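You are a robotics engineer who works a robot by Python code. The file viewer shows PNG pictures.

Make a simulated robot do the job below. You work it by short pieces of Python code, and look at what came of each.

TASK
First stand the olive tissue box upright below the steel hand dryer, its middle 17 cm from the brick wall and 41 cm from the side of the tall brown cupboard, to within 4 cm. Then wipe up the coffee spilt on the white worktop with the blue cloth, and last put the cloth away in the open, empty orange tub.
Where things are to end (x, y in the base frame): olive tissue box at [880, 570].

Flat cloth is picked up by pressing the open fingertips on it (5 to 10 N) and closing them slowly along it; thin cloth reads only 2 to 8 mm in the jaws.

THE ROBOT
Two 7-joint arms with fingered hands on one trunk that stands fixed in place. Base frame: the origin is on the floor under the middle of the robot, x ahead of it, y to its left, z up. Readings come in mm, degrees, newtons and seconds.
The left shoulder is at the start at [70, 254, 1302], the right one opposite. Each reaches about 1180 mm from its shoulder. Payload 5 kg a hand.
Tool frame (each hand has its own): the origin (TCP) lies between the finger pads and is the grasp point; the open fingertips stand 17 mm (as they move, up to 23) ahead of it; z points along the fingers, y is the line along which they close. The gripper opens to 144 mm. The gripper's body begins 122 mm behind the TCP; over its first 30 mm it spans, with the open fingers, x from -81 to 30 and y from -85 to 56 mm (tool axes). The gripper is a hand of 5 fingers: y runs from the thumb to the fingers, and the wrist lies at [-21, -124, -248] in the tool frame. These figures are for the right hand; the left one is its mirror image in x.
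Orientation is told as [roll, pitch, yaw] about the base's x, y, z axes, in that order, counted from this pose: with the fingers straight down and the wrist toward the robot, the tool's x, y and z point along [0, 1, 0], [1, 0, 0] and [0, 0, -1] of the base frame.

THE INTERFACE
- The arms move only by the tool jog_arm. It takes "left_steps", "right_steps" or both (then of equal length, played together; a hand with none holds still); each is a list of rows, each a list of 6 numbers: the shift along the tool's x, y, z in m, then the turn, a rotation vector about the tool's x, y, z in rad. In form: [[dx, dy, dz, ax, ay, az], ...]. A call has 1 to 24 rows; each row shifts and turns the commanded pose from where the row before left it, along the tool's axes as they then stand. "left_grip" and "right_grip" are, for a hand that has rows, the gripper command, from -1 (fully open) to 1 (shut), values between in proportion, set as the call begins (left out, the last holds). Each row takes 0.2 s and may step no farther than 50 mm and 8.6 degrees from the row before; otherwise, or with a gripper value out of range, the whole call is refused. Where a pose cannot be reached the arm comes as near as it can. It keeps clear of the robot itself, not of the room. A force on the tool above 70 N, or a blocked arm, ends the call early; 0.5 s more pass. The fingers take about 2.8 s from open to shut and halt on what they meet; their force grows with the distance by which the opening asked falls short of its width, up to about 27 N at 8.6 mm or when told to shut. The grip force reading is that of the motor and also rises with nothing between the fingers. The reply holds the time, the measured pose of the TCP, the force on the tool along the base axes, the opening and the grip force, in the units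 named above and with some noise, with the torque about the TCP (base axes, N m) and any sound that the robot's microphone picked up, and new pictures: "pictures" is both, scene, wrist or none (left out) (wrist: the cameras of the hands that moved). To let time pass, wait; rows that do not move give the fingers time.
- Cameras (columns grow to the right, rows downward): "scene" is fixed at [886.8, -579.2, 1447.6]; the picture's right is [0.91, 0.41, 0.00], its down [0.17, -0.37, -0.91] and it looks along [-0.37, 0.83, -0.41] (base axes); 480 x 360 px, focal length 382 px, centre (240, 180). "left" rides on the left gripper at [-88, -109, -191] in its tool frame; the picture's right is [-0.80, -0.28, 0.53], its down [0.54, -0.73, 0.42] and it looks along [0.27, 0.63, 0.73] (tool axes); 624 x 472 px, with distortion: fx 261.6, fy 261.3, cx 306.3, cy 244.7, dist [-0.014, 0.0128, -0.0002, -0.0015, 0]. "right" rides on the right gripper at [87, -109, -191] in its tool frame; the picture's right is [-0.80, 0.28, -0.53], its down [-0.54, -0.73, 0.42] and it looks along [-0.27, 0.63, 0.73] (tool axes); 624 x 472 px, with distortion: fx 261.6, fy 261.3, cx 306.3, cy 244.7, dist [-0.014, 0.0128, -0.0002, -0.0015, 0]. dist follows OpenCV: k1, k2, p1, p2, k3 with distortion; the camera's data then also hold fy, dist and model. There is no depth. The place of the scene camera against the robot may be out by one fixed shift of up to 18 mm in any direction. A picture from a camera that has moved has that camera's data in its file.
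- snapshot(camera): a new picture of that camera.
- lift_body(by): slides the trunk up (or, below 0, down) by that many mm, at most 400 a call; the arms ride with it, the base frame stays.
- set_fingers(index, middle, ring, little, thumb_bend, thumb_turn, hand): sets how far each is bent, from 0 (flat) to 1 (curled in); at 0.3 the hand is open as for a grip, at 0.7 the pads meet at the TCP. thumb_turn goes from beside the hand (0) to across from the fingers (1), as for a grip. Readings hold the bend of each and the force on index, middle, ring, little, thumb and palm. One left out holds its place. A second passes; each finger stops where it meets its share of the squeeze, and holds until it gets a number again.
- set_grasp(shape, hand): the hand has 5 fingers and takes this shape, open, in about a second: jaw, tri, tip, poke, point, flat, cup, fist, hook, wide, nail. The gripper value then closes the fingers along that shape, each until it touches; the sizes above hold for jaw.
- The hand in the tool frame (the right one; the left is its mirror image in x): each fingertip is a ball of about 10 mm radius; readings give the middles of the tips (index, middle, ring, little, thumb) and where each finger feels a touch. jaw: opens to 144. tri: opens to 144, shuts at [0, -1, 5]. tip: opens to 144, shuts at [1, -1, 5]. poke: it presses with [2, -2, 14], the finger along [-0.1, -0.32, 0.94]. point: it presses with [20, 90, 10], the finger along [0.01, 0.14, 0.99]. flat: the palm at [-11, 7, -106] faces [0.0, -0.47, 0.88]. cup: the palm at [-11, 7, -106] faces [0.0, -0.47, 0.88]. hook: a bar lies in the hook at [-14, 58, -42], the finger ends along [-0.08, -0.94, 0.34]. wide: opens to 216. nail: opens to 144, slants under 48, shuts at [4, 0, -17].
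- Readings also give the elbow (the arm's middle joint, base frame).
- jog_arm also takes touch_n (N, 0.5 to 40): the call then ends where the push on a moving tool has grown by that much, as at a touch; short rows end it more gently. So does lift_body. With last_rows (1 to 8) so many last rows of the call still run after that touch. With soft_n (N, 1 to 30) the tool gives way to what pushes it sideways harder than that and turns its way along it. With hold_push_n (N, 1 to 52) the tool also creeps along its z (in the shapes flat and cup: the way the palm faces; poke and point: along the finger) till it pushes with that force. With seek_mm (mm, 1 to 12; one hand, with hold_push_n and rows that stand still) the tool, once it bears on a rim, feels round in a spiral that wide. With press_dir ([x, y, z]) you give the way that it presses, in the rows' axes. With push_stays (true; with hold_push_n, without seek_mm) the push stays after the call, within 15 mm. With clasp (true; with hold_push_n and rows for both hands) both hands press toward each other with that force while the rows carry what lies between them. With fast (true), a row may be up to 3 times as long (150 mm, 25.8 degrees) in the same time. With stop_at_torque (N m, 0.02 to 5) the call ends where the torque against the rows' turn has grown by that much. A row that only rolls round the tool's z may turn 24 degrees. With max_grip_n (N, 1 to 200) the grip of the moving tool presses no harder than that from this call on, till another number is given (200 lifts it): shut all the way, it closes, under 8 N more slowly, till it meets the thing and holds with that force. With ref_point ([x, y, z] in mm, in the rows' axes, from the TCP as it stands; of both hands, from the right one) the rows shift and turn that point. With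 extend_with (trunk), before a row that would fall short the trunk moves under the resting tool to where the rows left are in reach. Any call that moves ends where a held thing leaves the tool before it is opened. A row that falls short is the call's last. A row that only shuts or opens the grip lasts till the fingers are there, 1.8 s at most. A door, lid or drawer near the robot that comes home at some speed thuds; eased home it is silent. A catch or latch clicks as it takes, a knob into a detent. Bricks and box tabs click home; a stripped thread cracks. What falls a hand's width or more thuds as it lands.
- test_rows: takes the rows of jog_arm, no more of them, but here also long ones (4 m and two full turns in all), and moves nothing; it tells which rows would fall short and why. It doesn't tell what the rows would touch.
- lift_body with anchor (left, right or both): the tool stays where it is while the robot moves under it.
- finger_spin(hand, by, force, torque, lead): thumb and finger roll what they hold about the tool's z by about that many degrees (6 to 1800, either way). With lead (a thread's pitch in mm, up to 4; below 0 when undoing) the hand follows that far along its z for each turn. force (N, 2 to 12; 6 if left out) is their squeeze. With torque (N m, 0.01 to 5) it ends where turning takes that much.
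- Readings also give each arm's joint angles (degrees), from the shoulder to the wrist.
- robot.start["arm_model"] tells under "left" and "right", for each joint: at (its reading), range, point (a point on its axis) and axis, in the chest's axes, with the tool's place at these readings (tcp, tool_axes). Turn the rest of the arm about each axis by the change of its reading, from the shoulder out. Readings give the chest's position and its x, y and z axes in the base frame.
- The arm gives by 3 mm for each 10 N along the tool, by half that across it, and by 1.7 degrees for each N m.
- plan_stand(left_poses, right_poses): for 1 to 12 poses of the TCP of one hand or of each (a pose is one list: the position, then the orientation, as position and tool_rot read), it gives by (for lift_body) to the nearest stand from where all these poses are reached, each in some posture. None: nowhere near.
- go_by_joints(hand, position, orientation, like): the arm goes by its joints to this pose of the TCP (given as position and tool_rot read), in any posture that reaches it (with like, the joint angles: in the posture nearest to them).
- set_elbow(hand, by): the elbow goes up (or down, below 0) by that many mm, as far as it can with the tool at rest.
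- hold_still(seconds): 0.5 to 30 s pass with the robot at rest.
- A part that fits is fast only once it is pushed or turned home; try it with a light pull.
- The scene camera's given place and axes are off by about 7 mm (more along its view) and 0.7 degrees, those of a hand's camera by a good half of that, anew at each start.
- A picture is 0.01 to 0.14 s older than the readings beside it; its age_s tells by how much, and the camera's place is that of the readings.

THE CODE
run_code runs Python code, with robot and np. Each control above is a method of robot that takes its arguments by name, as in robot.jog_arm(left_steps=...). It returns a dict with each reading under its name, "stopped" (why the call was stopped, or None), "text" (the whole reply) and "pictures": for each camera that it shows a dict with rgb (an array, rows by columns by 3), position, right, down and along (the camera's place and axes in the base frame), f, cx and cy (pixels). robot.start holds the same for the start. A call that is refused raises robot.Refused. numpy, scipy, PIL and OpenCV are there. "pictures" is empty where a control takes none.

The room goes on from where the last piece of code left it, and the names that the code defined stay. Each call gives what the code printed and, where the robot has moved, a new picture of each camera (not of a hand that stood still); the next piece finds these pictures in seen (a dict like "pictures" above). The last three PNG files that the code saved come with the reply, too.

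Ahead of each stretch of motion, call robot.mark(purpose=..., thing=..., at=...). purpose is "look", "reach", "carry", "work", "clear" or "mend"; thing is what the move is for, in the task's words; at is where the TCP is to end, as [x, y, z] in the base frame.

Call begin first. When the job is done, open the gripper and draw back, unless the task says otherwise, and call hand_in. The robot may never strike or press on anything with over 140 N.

Request:
begin()

```text
The code runs in /workdir/runs/start0.
time: 0.0
left_position: [511.0, 599.6, 1200.7]
left_tool_rot: [-0.1, 0.0, 0.1]
left_force: [-0.6, 0.0, -0.4]
left_torque: [-0.03, 0.0, 0.0]
left_width: 143.8
left_grasp_force: 0.1
left_shape: jaw
left_bend: [0.3, 0.3, 0.3, 0.3, 0.3, 0.97]
left_finger forces: [0.0, 0.0, 0.1, 0.0, 0.0, 0.0]
left_fingertips: [[-9.1, 81.4, 5.5], [16.2, 81.7, 6.4], [39.1, 83.3, 0.7], [61.4, 80.3, -26.2], [0.2, -83.5, 3.5]]
left_joint angles: [3.2, 64.4, 41.1, 121.7, 73.9, -104.4, 13.8]
left_elbow: [108.9, 689.6, 1121.7]
right_position: [746.1, 27.9, 1251.2]
right_tool_rot: [-0.1, 0.0, 0.0]
right_force: [-0.3, 0.4, 0.1]
right_torque: [-0.01, 0.03, -0.03]
right_width: 143.8
right_grasp_force: 0.1
right_shape: jaw
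right_bend: [0.3, 0.3, 0.3, 0.3, 0.3, 0.97]
right_finger forces: [0.1, 0.0, 0.0, 0.1, 0.0, 0.1]
right_fingertips: [[9.3, 81.6, 5.4], [-16.3, 82.2, 5.8], [-38.6, 82.8, 0.2], [-61.0, 80.5, -26.0], [0.4, -83.1, 2.7]]
right_joint angles: [107.0, 23.3, -86.2, 99.5, -108.9, 88.8, -104.2]
right_elbow: [491.4, -406.4, 1433.8]
trunk travel left (down, up): [-400.0, 540.0]
chest position: [5.7, 2.7, 1301.5]
chest axes: [[1.0, -0.0002, -0.0047], [0.0002, 1.0, -0.0024], [0.0047, 0.0024, 1.0]]
at 0 s; pictures: scene, right, left
```

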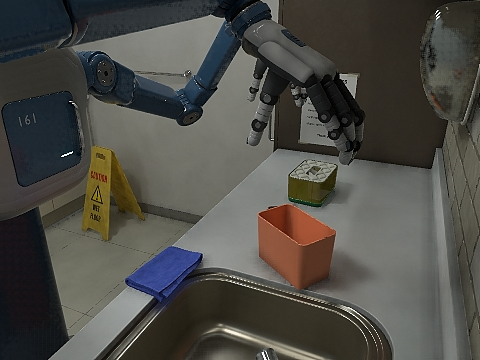

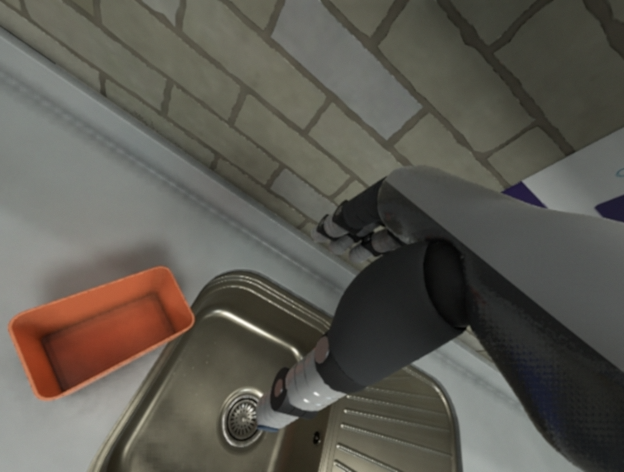

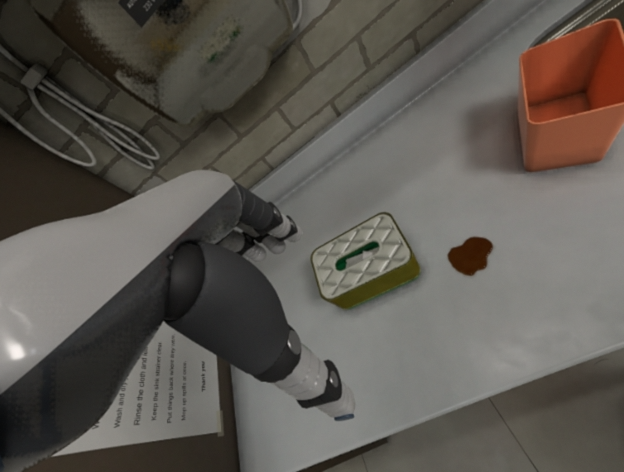

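```python
import numpy as np, cv2
from PIL import Image
st=robot.start
print(st.keys())
for k,p in st['pictures'].items():
    print(k,{a:b for a,b in p.items() if a!='rgb'})
print(st['arm_model'])
for k,s in (('scene',3),('left',2),('right',2)):
    im=Image.fromarray(st['pictures'][k]['rgb'])
    im.resize((im.width*s,im.height*s),Image.LANCZOS).save(f'{k}0.png')
```

```text
dict_keys(['stopped', 'text', 'time', 'left_position', 'left_tool_rot', 'left_force', 'left_torque', 'left_width', 'left_grasp_force', 'left_shape', 'left_bend', 'left_finger forces', 'left_fingertips', 'left_joint angles', 'left_elbow', 'right_position', 'right_tool_rot', 'right_force', 'right_torque', 'right_width', 'right_grasp_force', 'right_shape', 'right_bend', 'right_finger forces', 'right_fingertips', 'right_joint angles', 'right_elbow', 'trunk travel left (down, up)', 'chest position', 'chest axes', 'pictures', 'arm_model'])
scene {'position': array([ 886.8, -579.2, 1447.6]), 'right': array([0.9132, 0.4075, 0.    ]), 'down': array([ 0.1653, -0.3706, -0.914 ]), 'along': array([-0.3724,  0.8347, -0.4058]), 'f': 381.6, 'cx': 240.0, 'cy': 180.0, 'age_s': 0.097}
right {'position': array([ 638.3,  116.1, 1441.7]), 'right': array([ 0.2837, -0.7966,  0.5337]), 'down': array([-0.7278, -0.5413, -0.421 ]), 'along': array([ 0.6243, -0.2691, -0.7333]), 'f': 261.6, 'cx': 306.3, 'cy': 244.7, 'fy': 261.3, 'dist': array([-0.014 ,  0.0128, -0.0002, -0.0015,  0.    ]), 'model': 'radial', 'age_s': 0.094}
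left {'position': array([ 401.3,  512.1, 1390.7]), 'right': array([-0.2849, -0.7971, -0.5324]), 'down': array([-0.726 ,  0.5421, -0.423 ]), 'along': array([ 0.6259,  0.2661, -0.7332]), 'f': 261.6, 'cx': 306.3, 'cy': 244.7, 'fy': 261.3, 'dist': array([-0.014 ,  0.0128, -0.0002, -0.0015,  0.    ]), 'model': 'radial', 'age_s': 0.113}
{'left': {'at': [3.23, 64.41, 41.05, 121.73, 73.88, -104.36, 13.84], 'range': [[-66.0, 170.0], [-23.0, 147.0], [-147.0, 147.0], [2.0, 144.0], [-164.0, 164.0], [-115.0, 115.0], [-172.0, 172.0]], 'point': [[63.8, 168.5, 1.2], [63.8, 250.5, 1.4], [67.5, 377.3, -58.9], [101.3, 683.0, -176.9], [197.7, 682.8, -71.8], [372.7, 613.8, 153.9], [406.1, 614.0, 110.2]], 'axis': [[0.0, -1.0, -0.0024], [0.9981, -0.0001, 0.061], [-0.0263, -0.903, 0.4289], [0.6971, -0.3241, -0.6396], [-0.5956, 0.2349, -0.7682], [-0.1899, -0.9704, -0.1494], [-0.6084, -0.0031, 0.7937]], 'slides': [False, False, False, False, False, False, False], 'tcp': [499.0, 593.5, -93.4], 'tool_axes': [[0.0001, 1.0, 0.004], [1.0, -0.0001, 0.0082], [0.0082, 0.004, -1.0]]}, 'right': {'at': [107.02, 23.34, -86.19, 99.52, -108.95, 88.77, -104.17], 'range': [[-66.0, 170.0], [-23.0, 147.0], [-147.0, 147.0], [2.0, 144.0], [-164.0, 164.0], [-115.0, 115.0], [-172.0, 172.0]], 'point': [[63.8, -174.9, 0.3], [63.8, -256.9, 0.1], [186.9, -312.6, 38.3], [486.7, -410.4, 133.8], [547.9, -284.9, 163.0], [608.9, -0.3, 202.9], [642.4, -0.2, 159.3]], 'axis': [[0.0, -1.0, -0.0024], [0.2972, 0.0023, -0.9548], [0.8767, -0.3968, 0.2719], [-0.3217, -0.0633, 0.9447], [0.2077, 0.9687, 0.1356], [-0.7693, 0.2474, -0.589], [0.6085, 0.0027, -0.7935]], 'slides': [False, False, False, False, False, False, False], 'tcp': [735.3, 21.8, -44.2], 'tool_axes': [[0.0005, 1.0, 0.0038], [1.0, -0.0005, 0.0084], [0.0084, 0.0038, -1.0]]}}
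at 0 s; pictures: scene0.png, left0.png, right0.png
```

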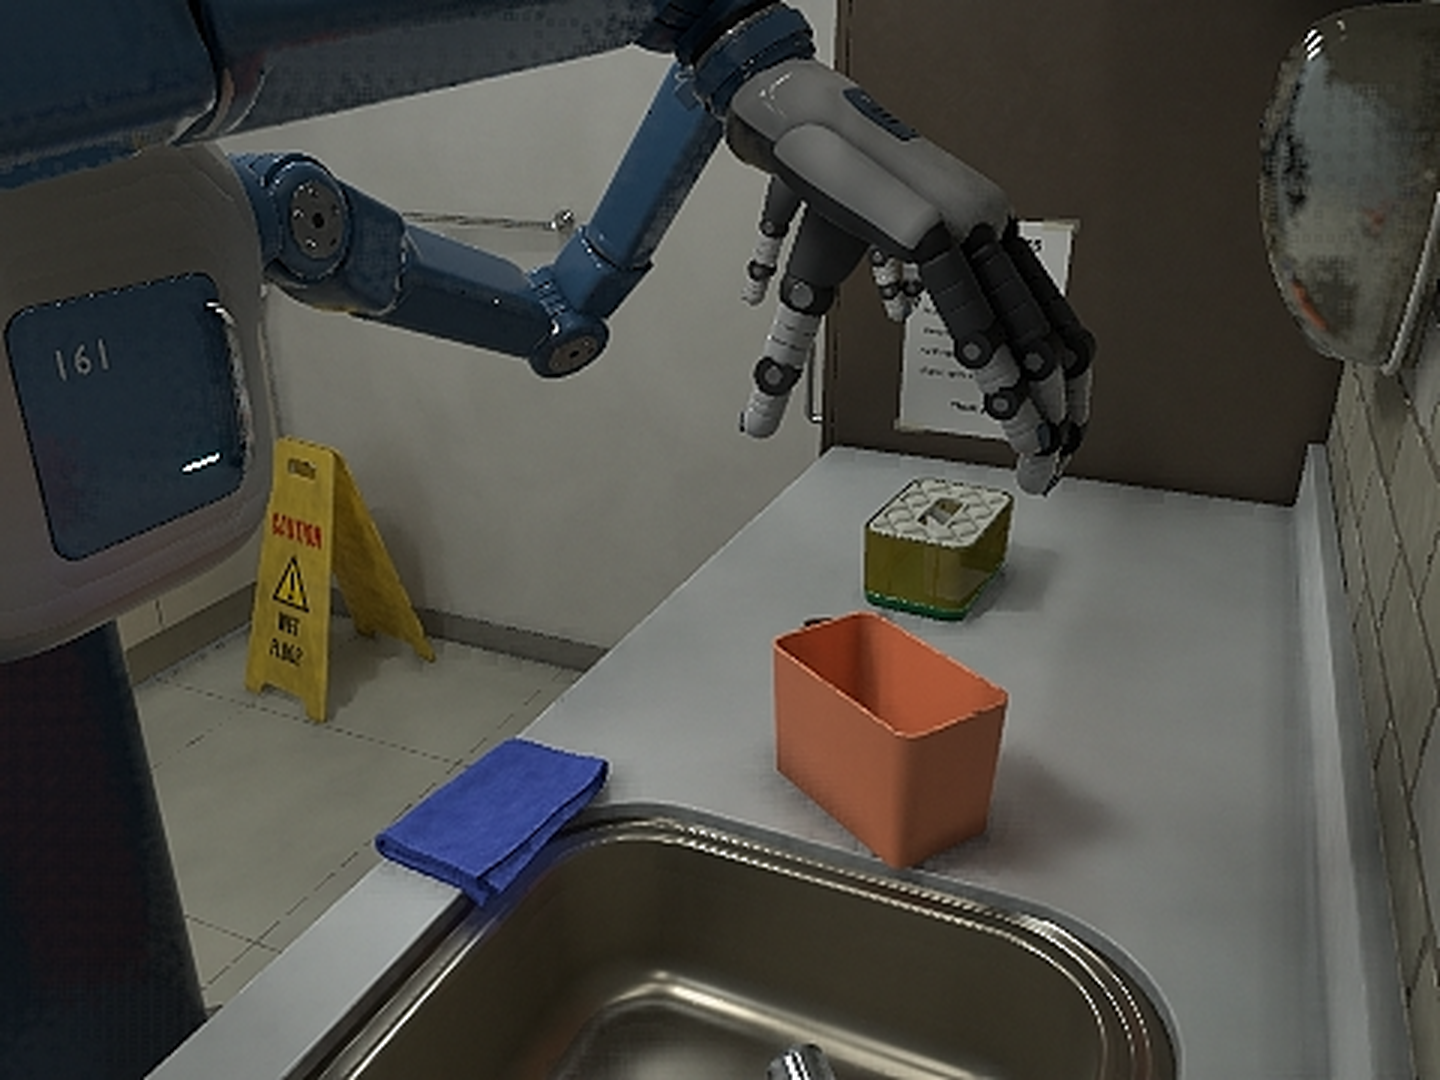

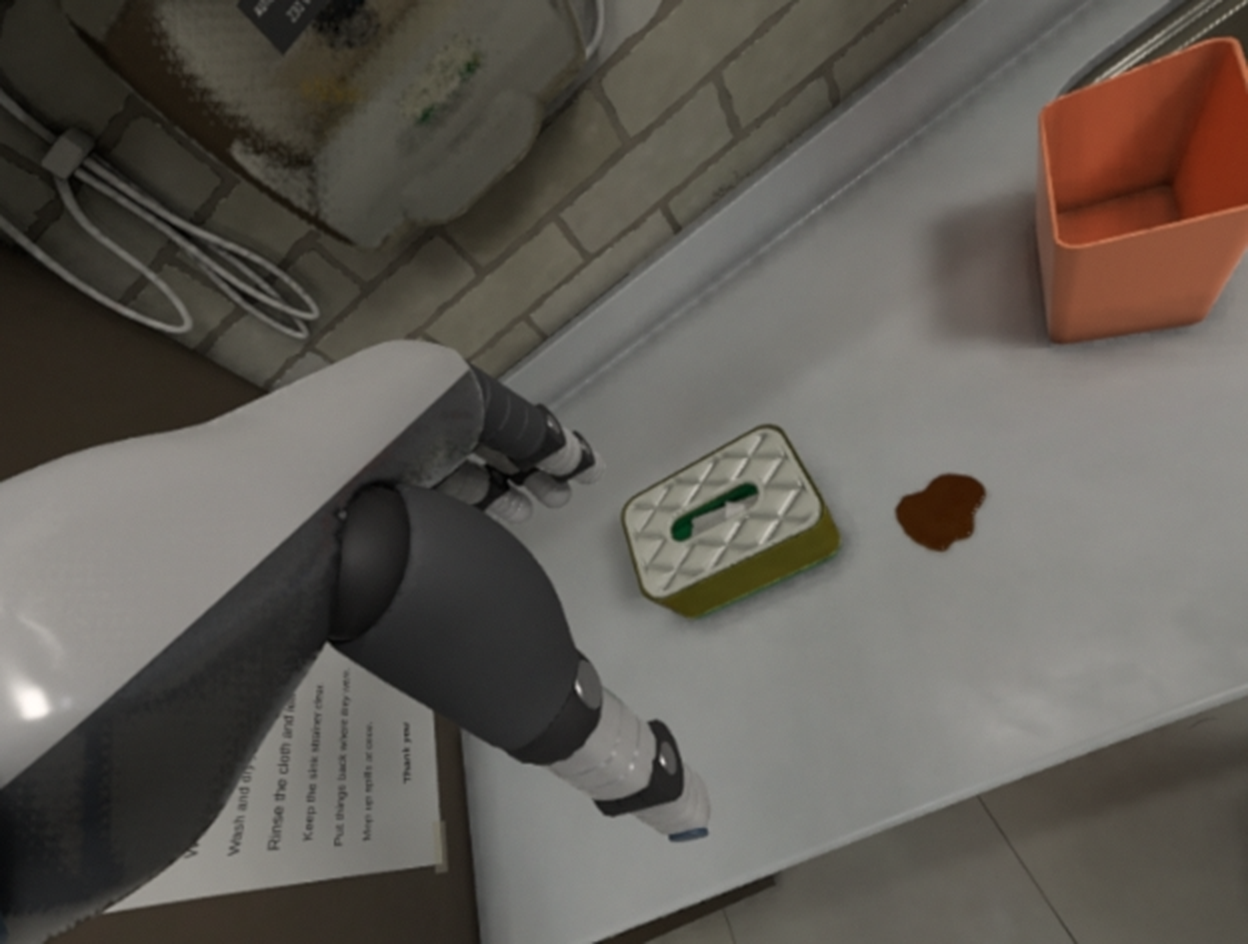

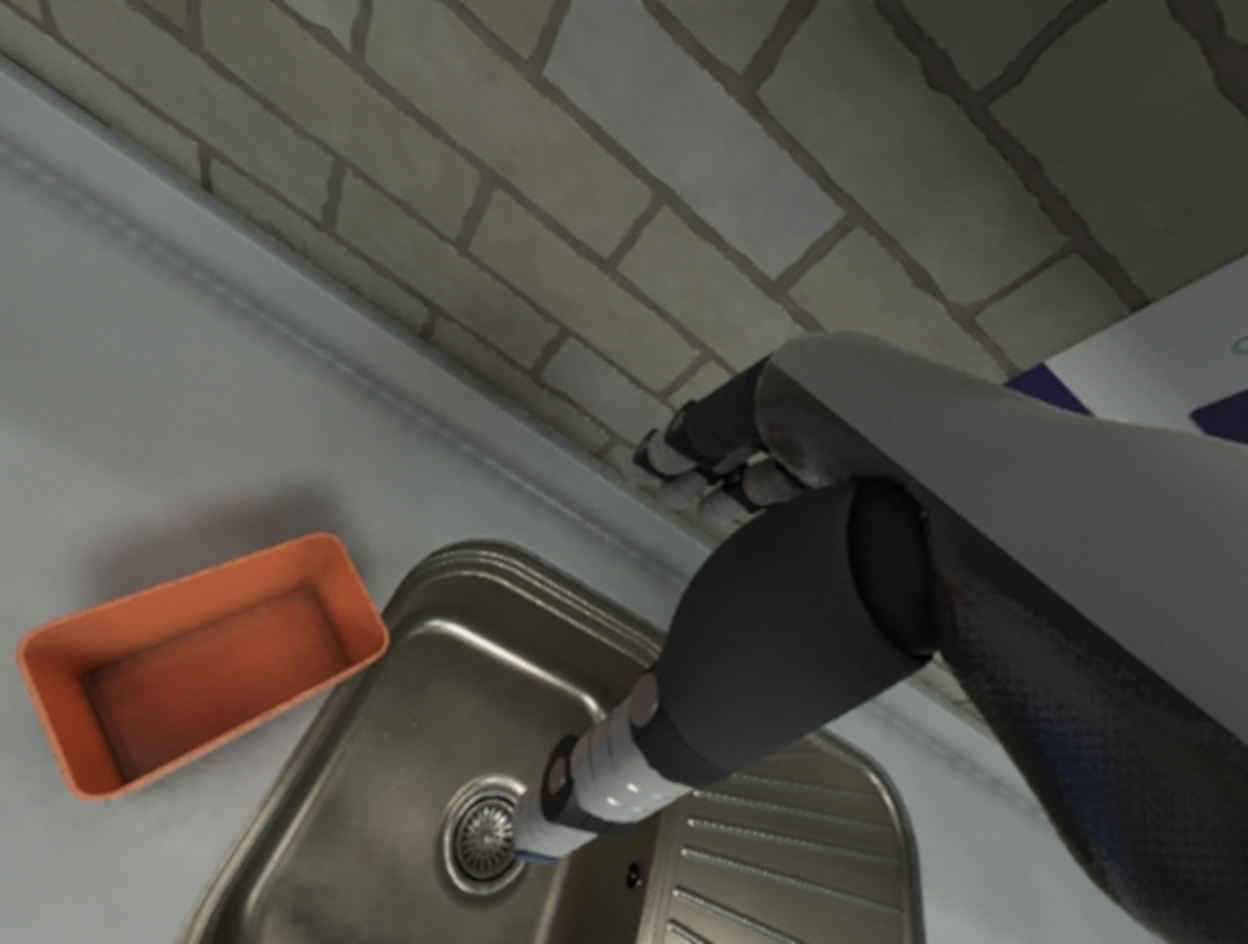

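```python
from scipy.spatial.transform import Rotation as Rot
def ray(p,u,v):
    if 'dist' in p:
        K=np.array([[p['f'],0,p['cx']],[0,p.get('fy',p['f']),p['cy']],[0,0,1]])
        x,y=cv2.undistortPoints(np.array([[[u,v]]],float),K,np.array(p['dist'],float))[0,0]
    else:
        x,y=(u-p['cx'])/p['f'],(v-p['cy'])/p['f']
    d=x*np.array(p['right'])+y*np.array(p['down'])+np.array(p['along'])
    return np.array(p['position'],float),d/np.linalg.norm(d)
def proj(p,X):
    X=np.atleast_2d(np.array(X,float))-p['position']
    c=np.stack([X@p['right'],X@p['down'],X@p['along']],1)
    K=np.array([[p['f'],0,p['cx']],[0,p.get('fy',p['f']),p['cy']],[0,0,1]])
    uv,_=cv2.projectPoints(c,np.zeros(3),np.zeros(3),K,np.array(p.get('dist',np.zeros(5)),float))
    return uv[:,0]
def onz(p,u,v,z):
    o,d=ray(p,u,v); return o+d*(z-o[2])/d[2]
def onax(p,u,v,ax,val):
    o,d=ray(p,u,v); return o+d*(val-o[ax])/d[ax]
def tri(*obs):
    A=np.zeros((3,3));b=np.zeros(3);rs=[]
    for p,u,v in obs:
        o,d=ray(p,u,v);M=np.eye(3)-np.outer(d,d);A+=M;b+=M@o;rs.append((o,M))
    X=np.linalg.solve(A,b)
    return X.round(1),[round(float(np.linalg.norm(M@(X-o))),1) for o,M in rs]
S0,L0,R0=[st['pictures'][k] for k in ('scene','left','right')]
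def crop(p,x0,y0,x1,y1,s,name,step=10,gain=1.0):
    a=np.clip(p['rgb'][y0:y1,x0:x1].astype(float)*gain,0,255).astype(np.uint8)
    a=cv2.resize(a,None,fx=s,fy=s,interpolation=cv2.INTER_CUBIC)
    for x in range((x0//step+1)*step,x1,step):
        X=int((x-x0+.5)*s);cv2.line(a,(X,0),(X,8),(255,255,0),1);cv2.putText(a,str(x),(X-12,20),0,.35,(255,255,0),1)
    for y in range((y0//step+1)*step,y1,step):
        Y=int((y-y0+.5)*s);cv2.line(a,(0,Y),(8,Y),(255,255,0),1);cv2.putText(a,str(y),(10,Y+4),0,.35,(255,255,0),1)
    Image.fromarray(a).save(name)
s=lambda u,v:(S0,u/3-.33,v/3-.33)
l=lambda u,v:(L0,u/2-.25,v/2-.25)
r=lambda u,v:(R0,u/2-.25,v/2-.25)
print('box',tri(s(968,545),l(775,424)),tri(s(866,528),l(828,510)),tri(s(915,478),l(655,602)),tri(s(1013,492),l(622,505)))
print('tub top',tri(s(776,642),l(1057,246) ), tri(s(866,613),l(1042,110),r(22,645)))
print('tub top',tri(s(776,642),r(85,798)), tri(s(1006,695),r(330,533)),tri(s(905,738),r(388,645)), tri(s(866,613),r(22,645)))
print('tub top',tri(s(866,613),l(1057,246),r(22,645)),tri(s(1006,695),l(1042,110),r(330,533)))
crop(S0,270,145,350,215,12,'a.png',gain=1.4)
crop(L0,300,200,510,320,6,'b.png',gain=1.3)
crop(S0,115,235,215,310,12,'c.png',gain=1.4)
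```

```text
box (array([693.4, 484.5, 982.6]), [10.2, 10.2]) (array([589.9, 488.9, 981.4]), [14.1, 14.1]) (array([596.6, 653.4, 983.3]), [14.4, 14.4]) (array([707.6, 648.3, 986.3]), [12.9, 12.9])
tub top (array([632. , 231.3, 998.4]), [54.1, 54.1]) (array([ 682.4,  226.7, 1059.6]), [44.0, 51.2, 22.6])
tub top (array([ 606.6,  174.6, 1002.8]), [7.3, 7.3]) (array([ 794.1,  159.7, 1012.9]), [10.6, 10.6]) (array([ 741.9,   78.1, 1009.7]), [10.1, 10.1]) (array([ 658.2,  251.8, 1004.5]), [8.4, 8.4])
tub top (array([ 664.3,  252.5, 1009.8]), [15.5, 13.9, 1.6]) (array([ 797.5,  164.3, 1011.2]), [14.5, 8.2, 7.5])
at 0 s; pictures: a.png, b.png, c.png
```

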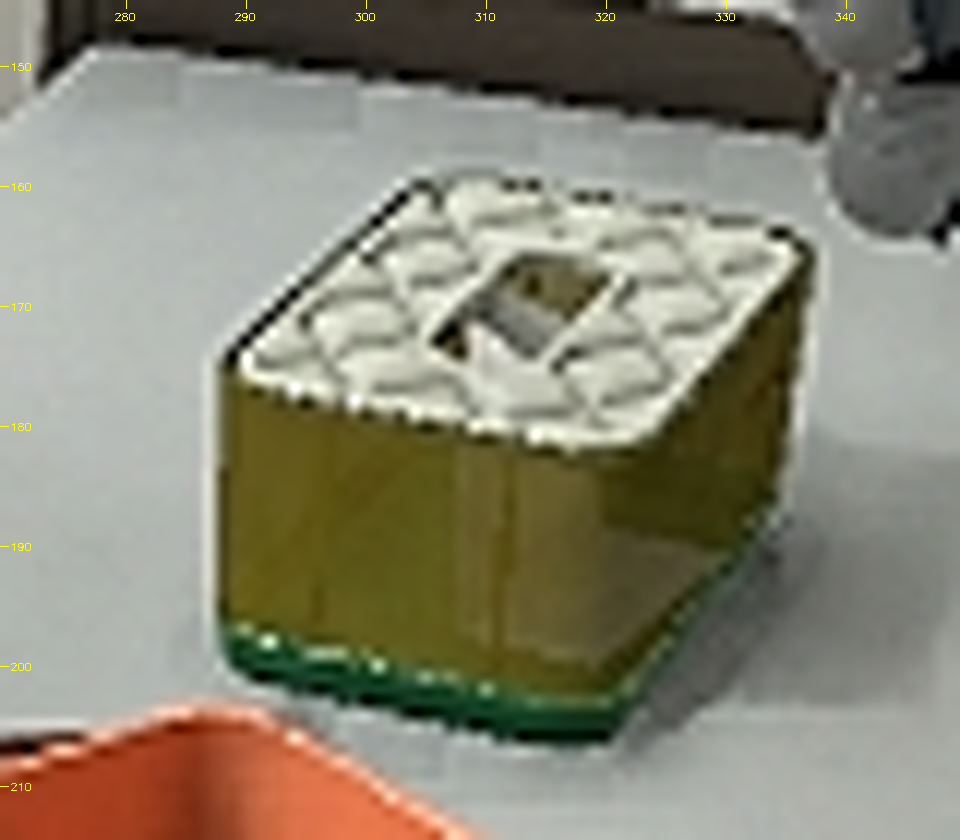

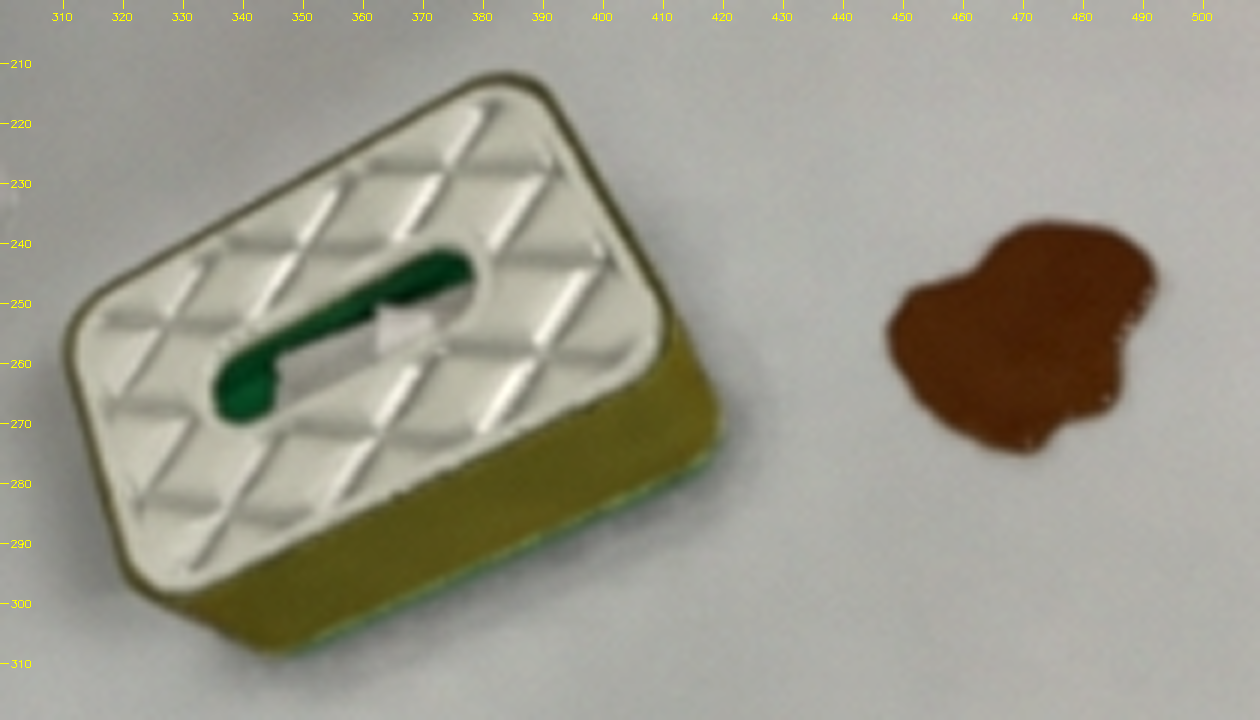

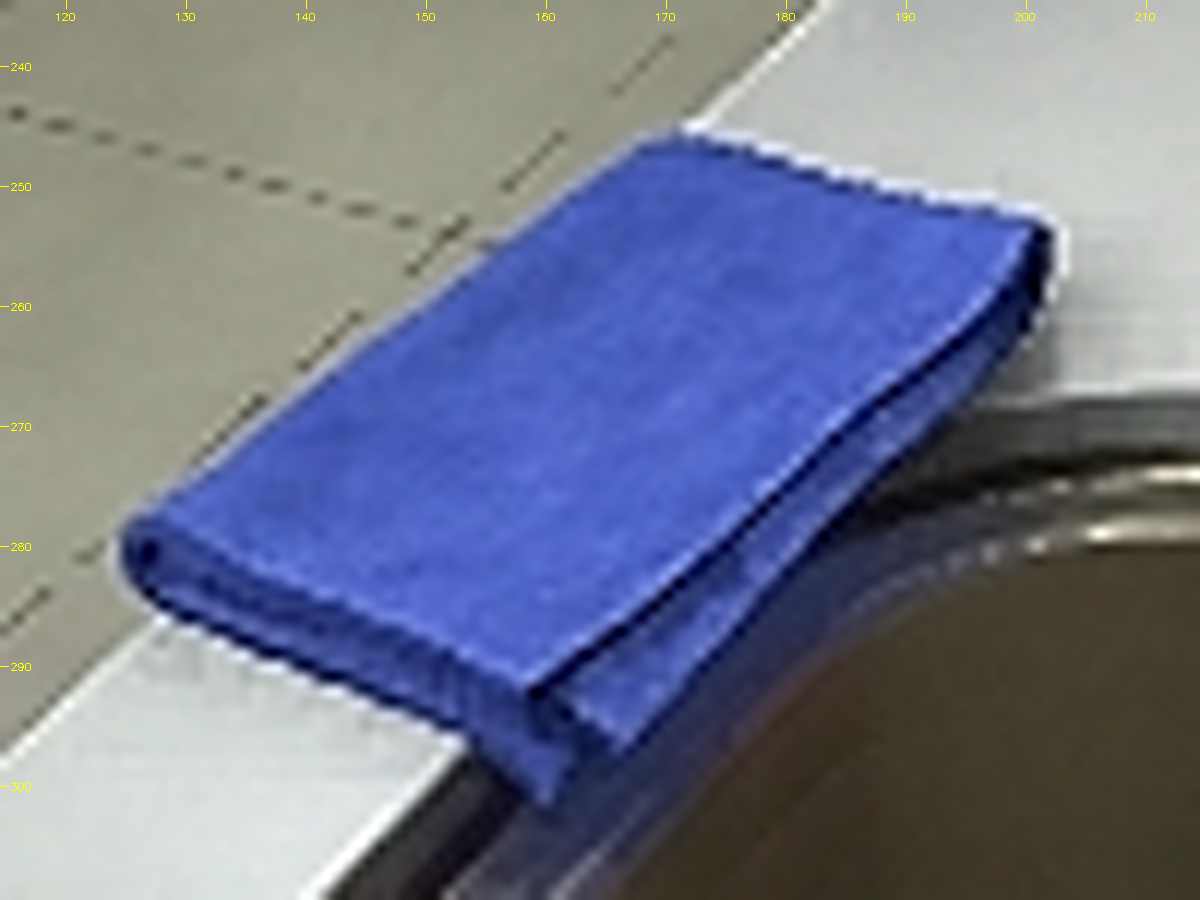

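```python
R_DOWN=np.array([[0,1,0],[1,0,0],[0,0,-1.]]).T
def Rof(rpy): return Rot.from_euler('xyz',rpy,degrees=True).as_matrix()@R_DOWN
def rpyof(R): return Rot.from_matrix(R@R_DOWN.T).as_euler('xyz',degrees=True)
def tips(rd,h):
    return np.array(rd[h+'_position'])+np.array(rd[h+'_fingertips'])@Rof(rd[h+'_tool_rot']).T
for h in ('left','right'):
    print(h,proj(S0,tips(st,h)).round(1), proj(st['pictures'][h],tips(st,h)).round(1))
print(tri(l(1057,246),r(22,645)),tri(l(1042,110),r(330,533)),tri(l(1235,40),r(388,645)))
def over(p,pts,x0,y0,x1,y1,s,name,gain=1.3,lines=None):
    crop(p,x0,y0,x1,y1,s,name,gain=gain,step=10 if s>=5 else 50)
    a=np.array(Image.open(name))
    f=lambda q:(int((q[0]-x0+.5)*s),int((q[1]-y0+.5)*s))
    if pts is not None:
        for q in proj(p,pts): cv2.circle(a,f(q),4,(255,0,0),-1)
    for ln in lines or []:
        ln=np.array(ln,float)
        P=np.concatenate([np.linspace(ln[i],ln[i+1],12) for i in range(len(ln)-1)])
        Q=proj(p,P)
        for i in range(len(Q)-1): cv2.line(a,f(Q[i]),f(Q[i+1]),(255,0,255),1)
    Image.fromarray(a).save(name)
over(S0,np.vstack([tips(st,'left'),tips(st,'right')]),235,70,375,175,9,'a.png',gain=1.6)
over(L0,tips(st,'left'),200,180,400,440,4,'b.png')
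over(R0,tips(st,'right'),220,180,420,450,4,'c.png')
```

```text
left [[306.7  99.2]
 [308.9  98. ]
 [311.3  94.9]
 [312.8  85.2]
 [258.5  93.8]] [[294.3 232.3]
 [276.9 245.1]
 [257.9 253. ]
 [225.9 256.2]
 [343.1 402.7]]
right [[361.7 146.8]
 [359.7 152. ]
 [358.5 153.1]
 [356.8 140.5]
 [264.5 134.4]] [[317.4 233. ]
 [335.4 245.5]
 [353.9 253.8]
 [385.5 256.8]
 [268.4 404.5]]
(array([ 670.3,  255.7, 1014.5]), [6.0, 6.0]) (array([ 807.6,  164.8, 1008.2]), [1.0, 1.0]) (array([ 751.7,   80.6, 1005.6]), [1.2, 1.2])
at 0 s; pictures: a.png, b.png, c.png
```

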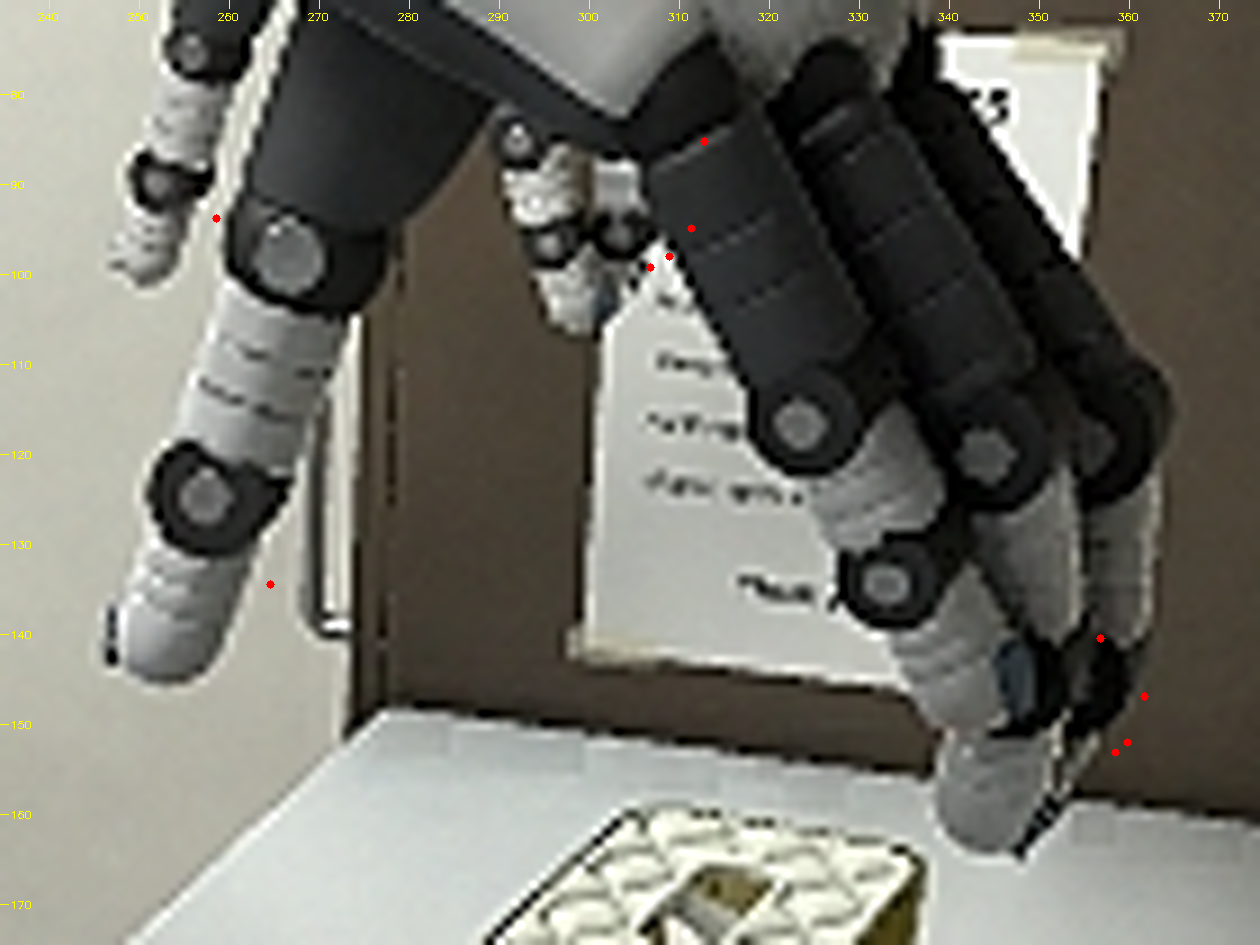

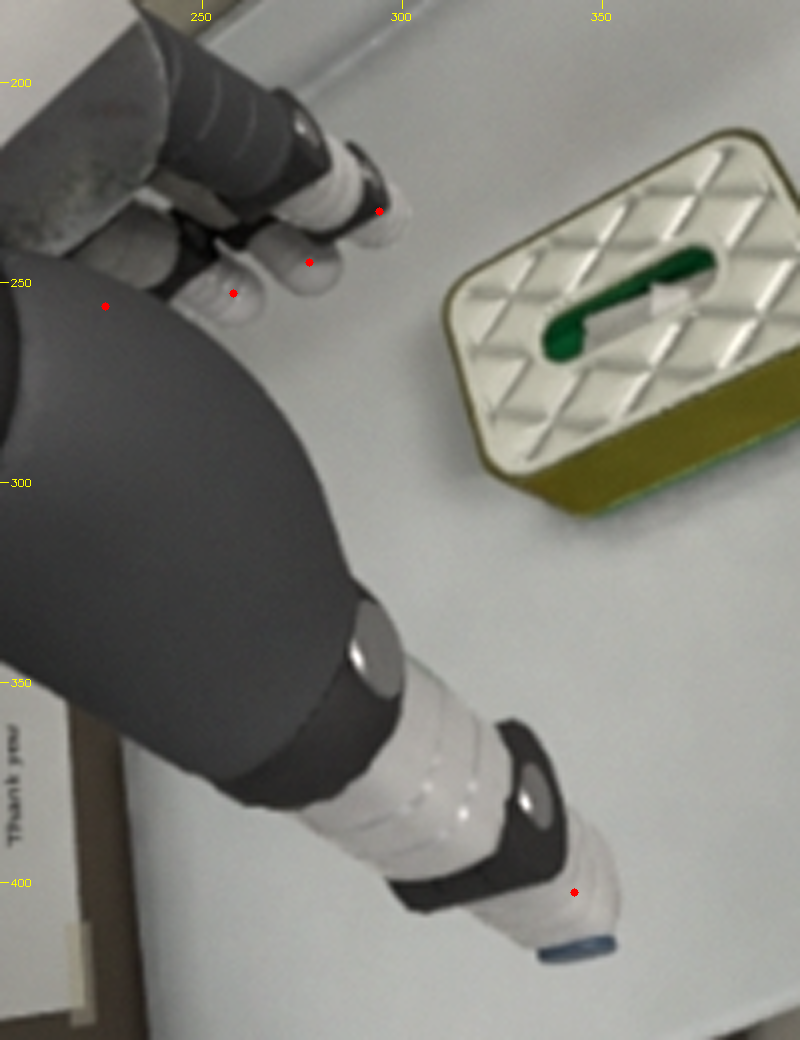

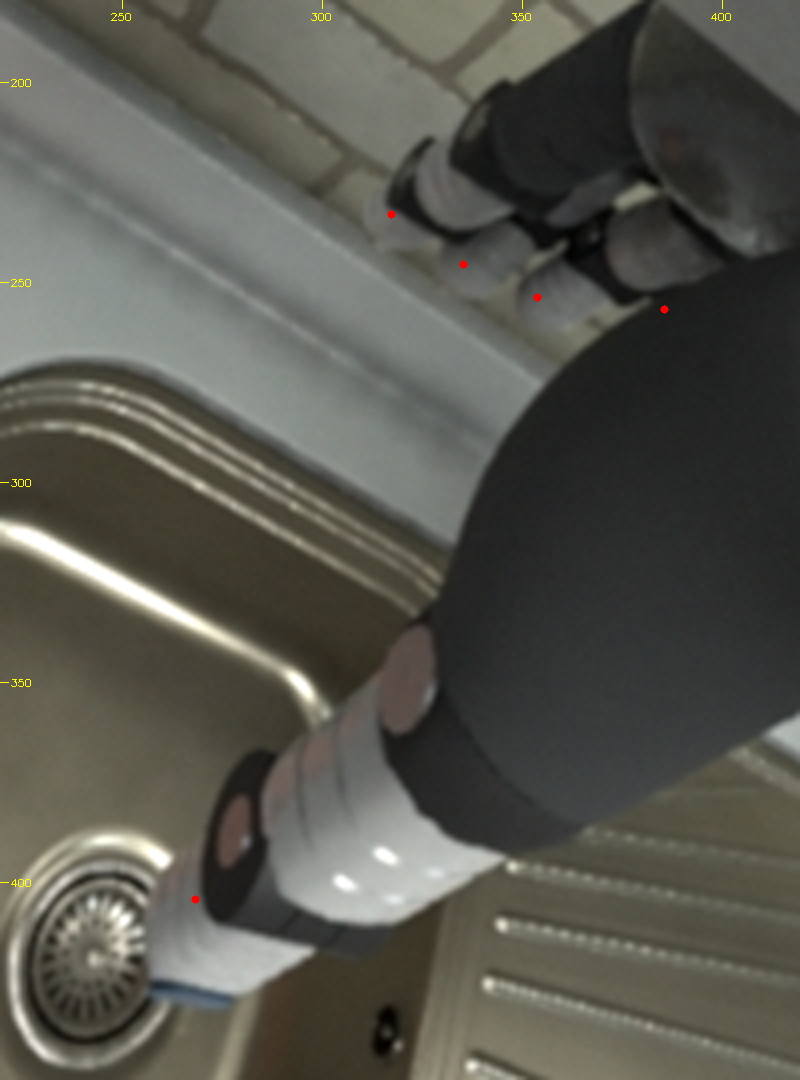

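```python
from scipy.optimize import least_squares
def adj(p,d):
    q=dict(p);Rm=Rot.from_rotvec(np.radians(d[3:6])).as_matrix()
    q['position']=np.array(p['position'])+d[:3]
    for k in('right','down','along'): q[k]=Rm@np.array(p[k])
    return q
tl,tr=tips(st,'left'),tips(st,'right')
known=[('S',tr[4],(253.3,139.3)),('S',tr[2],(344.7,158.2)),('S',tr[3],(342.7,145)),('S',tl[4],(250.8,97.8)),('S',tl[0],(298.3,103)),
 ('L',tl[0],(294.3,233)),('L',tl[1],(277,245.3)),('L',tl[2],(258,253.5)),('R',tr[0],(318.5,234)),('R',tr[1],(336.5,246)),('R',tr[2],(356.3,254.5))]
S_=lambda u,v:('S',(u/3-.33,v/3-.33)); L_=lambda u,v:('L',(u/2-.25,v/2-.25)); R_=lambda u,v:('R',(u/2-.25,v/2-.25))
ties=[[S_(866,613),L_(1062,246),R_(22,645)],[S_(1004,693),L_(1043,108),R_(330,535)],[S_(905,737),L_(1235,40),R_(386,645)],[S_(777,642),R_(85,797)],
 [('S',(321.5,181.3)),('L',(387,212))],[('S',(289,175.5)),('L',(410.5,258))],[('S',(306,159.3)),('L',(324.5,297.5))],[('S',(336.3,164.5)),('L',(311.3,254))],
 [('S',(299.5,142)),('L',(220,432))],[('S',(288.7,200.3)),('L',(419.5,273))]]
base={'S':S0,'L':L0,'R':R0}
X0=np.array([tri(*[(base[c],*uv) for c,uv in t])[0] for t in ties])
def cams(x): return {'S':adj(S0,x[:6]),'L':adj(L0,x[6:12]),'R':adj(R0,x[12:18])}
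def res(x):
    C=cams(x);X=x[18:].reshape(-1,3);o=[]
    for c,P,uv in known:o+=list((proj(C[c],P)[0]-uv)/.8)
    for t,P in zip(ties,X):
        for c,uv in t:o+=list((proj(C[c],P)[0]-uv)/1.2)
    o+=list(x[:3]/12)+list(x[3:6]/.5)+list(x[6:9]/2.5)+list(x[9:12]/.3)+list(x[12:15]/2.5)+list(x[15:18]/.3)
    o+=list((X[:4,2]-X[:4,2].mean())/1.)+list((X[4:8,2]-X[4:8,2].mean())/1.)
    return np.array(o)
sol=least_squares(res,np.r_[np.zeros(18),X0.ravel()])
print(sol.x[:18].round(2).reshape(3,6));print(sol.x[18:].reshape(-1,3).round(1));print(res(sol.x).round(1))
C=cams(sol.x);dS=sol.x[:6].copy();S1,L1,R1=C['S'],C['L'],C['R']
for z in (880,890,900,910):
    print(z,'edge S',onz(S1,277.5,148.5,z).round(),onz(S1,183,235,z).round(),onz(S1,115,297,z).round(),'edge L',onz(L1,300,471,z).round(),onz(L1,623,342,z).round(),'cup',onz(L1,241,471,z).round(),'tubB',onz(S1,301,288,z).round(),onz(S1,328,278,z).round(),onz(S1,259,256,z).round(),onz(L1,527,170,z).round())
```

```text
[[13.6   1.18  5.98  0.31  0.18 -0.58]
 [-0.59 -0.59  1.64 -0.2  -0.    0.11]
 [ 1.72  1.17 -1.96  0.26 -0.14 -0.32]]
[[ 670.2  255.3 1015.6]
 [ 804.6  165.8 1015.6]
 [ 749.3   84.4 1015.1]
 [ 617.9  178.9 1015.2]
 [ 704.   487.7  986.3]
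 [ 600.1  499.9  986.2]
 [ 616.7  661.8  986.4]
 [ 718.8  655.2  986.2]
 [ 503.4  992.7  937.9]
 [ 606.2  499.5  900. ]]
[ 0.1 -0.   0.2 -0.6 -0.1  0.6 -0.2  0.   0.   0.2 -0.1 -0.2 -0.2  0.2
 -0.1 -0.3  0.3 -0.1  0.5  0.4 -0.9 -0.  -0.2 -0.5  1.5  1.5  0.3 -1.4
  0.8  0.8  0.5 -0.1 -0.7 -0.2 -0.5 -0.1 -1.5 -1.2  0.   1.6 -0.7 -0.6
  0.1 -0.2 -0.6  0.5 -0.3 -0.2 -0.1 -0.3 -0.  -0.1  0.8  0.   0.3  0.4
 -0.2 -0.2 -0.1 -0.1  0.2 -0.1  0.1  0.1  0.5 -0.2  0.2  0.2  1.1  0.1
  0.5  0.6  0.4 -1.2 -0.2 -0.2  0.7 -0.7 -0.   0.4  0.7  0.5 -0.8  0.9
 -0.5 -1.1  0.3  0.2 -0.3 -0.2  0.  -0.1  0.1 -0.1]
880 edge S [ 391. 1031.  880.] [384. 207. 880.] [381. -75. 880.] edge L [401. 865. 880.] [406. 344. 880.] cup [ 435. 1003.  880.] tubB [749. 118. 880.] [799. 178. 880.] [617. 197. 880.] [687. 237. 880.]
890 edge S [ 400. 1003.  890.] [393. 193. 890.] [390. -83. 890.] edge L [401. 858. 890.] [406. 348. 890.] cup [434. 994. 890.] tubB [752. 106. 890.] [800. 165. 890.] [622. 184. 890.] [681. 242. 890.]
900 edge S [409. 975. 900.] [402. 180. 900.] [399. -92. 900.] edge L [401. 851. 900.] [405. 351. 900.] cup [433. 984. 900.] tubB [755.  94. 900.] [802. 152. 900.] [627. 170. 900.] [676. 248. 900.]
910 edge S [418. 947. 910.] [411. 166. 910.] [ 408. -101.  910.] edge L [401. 844. 910.] [405. 354. 910.] cup [433. 974. 910.] tubB [757.  82. 910.] [804. 139. 910.] [632. 157. 910.] [670. 253. 910.]
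at 0 s; pictures: none, as the robot has not moved
```

```python
def rrect(cx,cy,w,l,yaw,z,rad=15):
    pts=[]
    for sx,sy,a0 in((1,1,0),(-1,1,90),(-1,-1,180),(1,-1,270)):
        for a in np.radians(np.linspace(a0,a0+90,5)):
            pts.append([sx*(w/2-rad)+rad*np.cos(a),sy*(l/2-rad)+rad*np.sin(a)])
    pts=np.array(pts+[pts[0]]);c,s_=np.cos(np.radians(yaw)),np.sin(np.radians(yaw))
    return np.c_[pts@np.array([[c,s_],[-s_,c]])+[cx,cy],np.full(len(pts),z)]
for uv in[(320,246),(375,214),(394,221),(410,250),(400,265),(340,294),(319,289),(311,262)]:print(onz(L1,*uv,986).round(1))
print('spill',[onz(L1,*uv,900).round() for uv in[(447,255),(452,247),(473,236),(492,245),(486,266),(470,275),(457,268),(470,254)]])
print('cloth',[onz(S1,*uv,z).round() for uv,z in[((170,245.5),915),((202,253),915),((158.5,292),915),((125,279),915),((128,286),900),((160,301),900),((166,297),903),((200,262),900)]])
print('wall',[onz(S1,*uv,900).round() for uv in[(431,168),(439,300)]],[onz(L1,*uv,900).round() for uv in[(300,192),(420,105)]])
lines=[rrect(660,576,114,174,-5,986,18),rrect(660,576,114,174,-5,900,18)]
over(L1,None,300,200,510,320,6,'a.png',lines=lines)
crop(S0,400,0,480,160,7,'b.png',gain=1.8)
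crop(L0,0,0,330,200,4,'c.png',gain=2,step=20)
```

```text
[723.5 631.5 986. ]
[714.7 507.  986. ]
[678.  486.8 986. ]
[612.9 493.5 986. ]
[598.8 519.8 986. ]
[608.5 632.8 986. ]
[639.2 666.5 986. ]
[702.  662.2 986. ]
spill [array([611., 442., 900.]), array([620., 427., 900.]), array([618., 388., 900.]), array([587., 376., 900.]), array([561., 406., 900.]), array([560., 434., 900.]), array([581., 443., 900.]), array([592., 412., 900.])]
cloth [array([411., 103., 915.]), array([501., 106., 915.]), array([486., -56., 915.]), array([393., -50., 915.]), array([401., -52., 900.]), array([494., -64., 900.]), array([501., -52., 903.]), array([504.,  90., 900.])]
wall [array([1033.,  989.,  900.]), array([1032.,  172.,  900.])] [array([1004.,  647.,  900.]), array([996., 261., 900.])]
at 0 s; pictures: a.png, b.png, c.png
```

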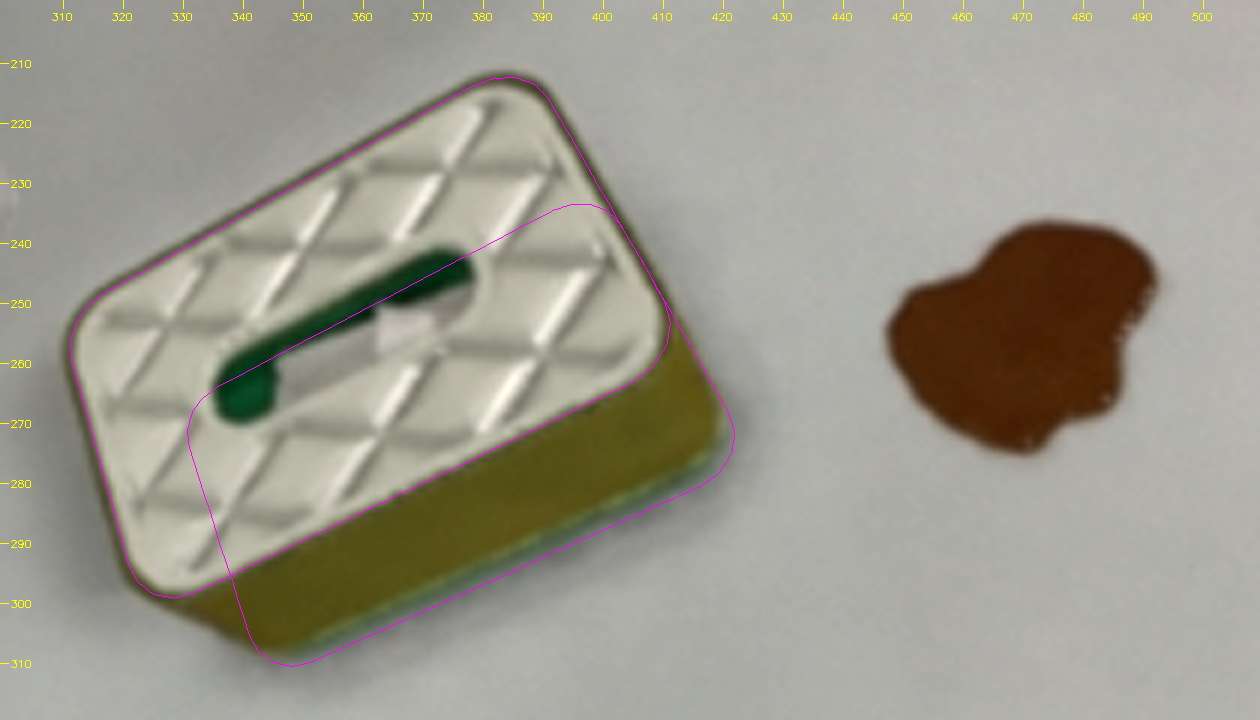

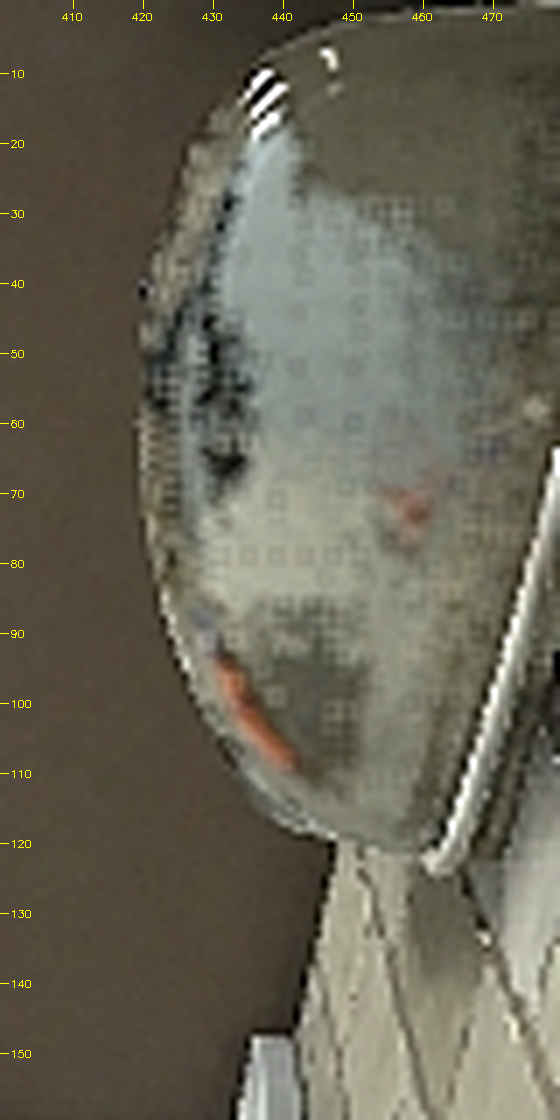

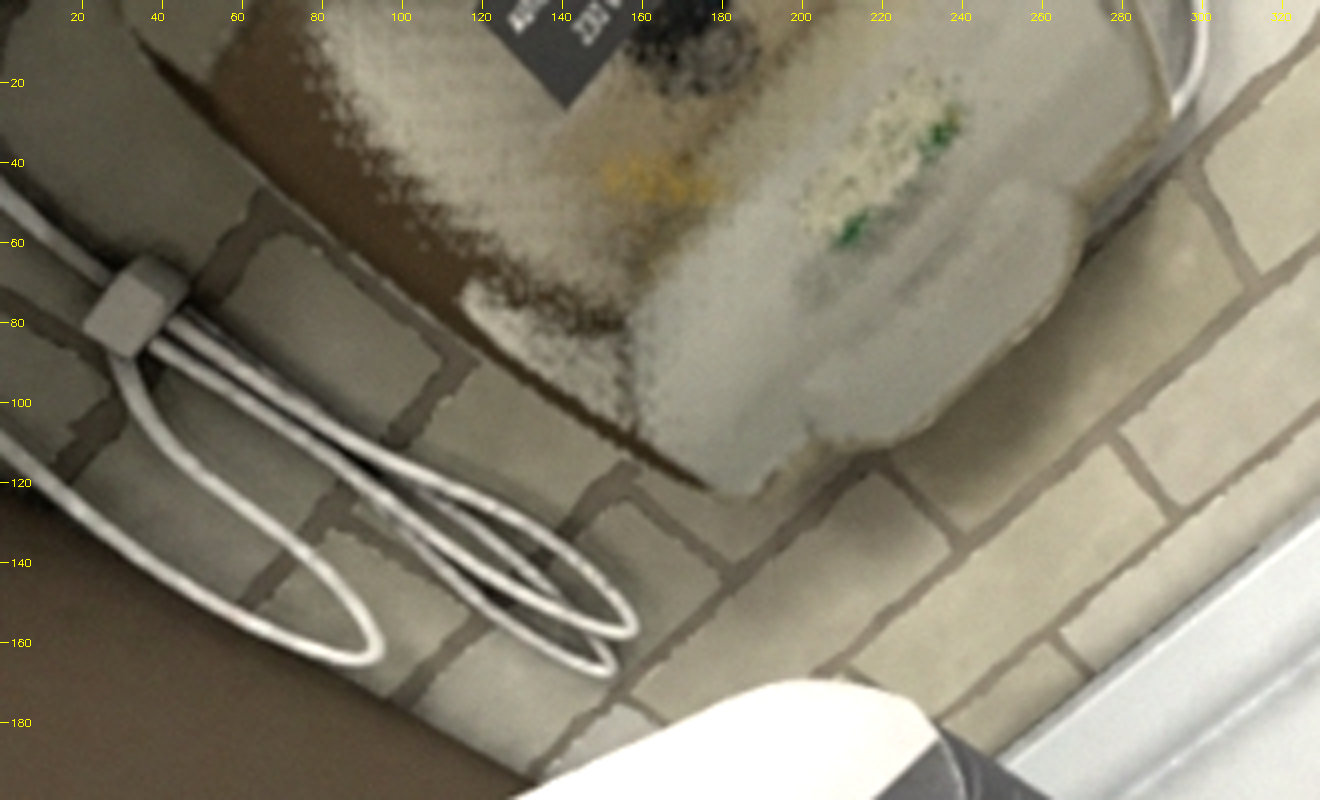

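```python
for uv in[(183,123),(293,30),(218,110),(270,55)]: print(onax(L1,*uv,0,1050).round(),onax(L1,*uv,0,1000).round(),onax(L1,*uv,0,960).round())
for uv in[(420,60),(425,92),(438,115),(450,120),(462,123),(440,7)]: print(uv,[onax(S1,*uv,1,y).round() for y in (450,570,680)])
def pose_rows(p0,R0_,wps,maxmm=45,maxdeg=7.5):
    rows=[];p=np.array(p0,float);R=R0_
    for q,Rq in wps:
        q=np.array(q,float);rv=Rot.from_matrix(R.T@Rq).as_rotvec()
        n=int(max(1,np.ceil(np.linalg.norm(q-p)/maxmm),np.ceil(np.degrees(np.linalg.norm(rv))/maxdeg)))
        d=(q-p)/n
        for i in range(n):
            rows.append(list(R.T@d/1000)+list(rv/n));R=R@Rot.from_rotvec(rv/n).as_matrix()
        p=q
    return rows
for pit in (0,-15):
    Rg=Rof([0,pit,-5])
    rows=pose_rows(st['left_position'],Rof(st['left_tool_rot']),[([660,570,1040],Rg),([660,570,945],Rg),([660,570,980],Rg),([880,565,980],Rg),([880,565,945],Rg)],200,30)
    print(robot.test_rows(left_steps=rows)['text'])
```

```text
[1050.  742. 1223.] [1000.  724. 1236.] [ 960.  710. 1247.]
[1050.  438. 1205.] [1000.  444. 1219.] [ 960.  448. 1231.]
[1050.  663. 1194.] [1000.  652. 1209.] [ 960.  642. 1221.]
[1050.  502. 1201.] [1000.  503. 1216.] [ 960.  503. 1228.]
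(420, 60) [array([ 916.,  450., 1353.]), array([ 918.,  570., 1341.]), array([ 920.,  680., 1330.])]
(425, 92) [array([ 940.,  450., 1280.]), array([ 944.,  570., 1260.]), array([ 949.,  680., 1241.])]
(438, 115) [array([ 978.,  450., 1227.]), array([ 987.,  570., 1201.]), array([ 995.,  680., 1177.])]
(450, 120) [array([1006.,  450., 1218.]), array([1018.,  570., 1190.]), array([1029.,  680., 1165.])]
(462, 123) [array([1032.,  450., 1213.]), array([1048.,  570., 1185.]), array([1062.,  680., 1159.])]
(440, 7) [array([ 937.,  450., 1466.]), array([ 942.,  570., 1468.]), array([ 946.,  680., 1469.])]
every row is in reach
left fingertips at the last pose, as now bent (base frame): [[958.0, 547.0, 941.0], [961.0, 572.0, 940.0], [964.0, 595.0, 946.0], [963.0, 617.0, 972.0], [795.0, 571.0, 943.0]]
every row is in reach
left fingertips at the last pose, as now bent (base frame): [[956.0, 547.0, 962.0], [960.0, 572.0, 962.0], [961.0, 595.0, 968.0], [954.0, 618.0, 992.0], [799.0, 571.0, 922.0]]
at 0 s; pictures: scene
```

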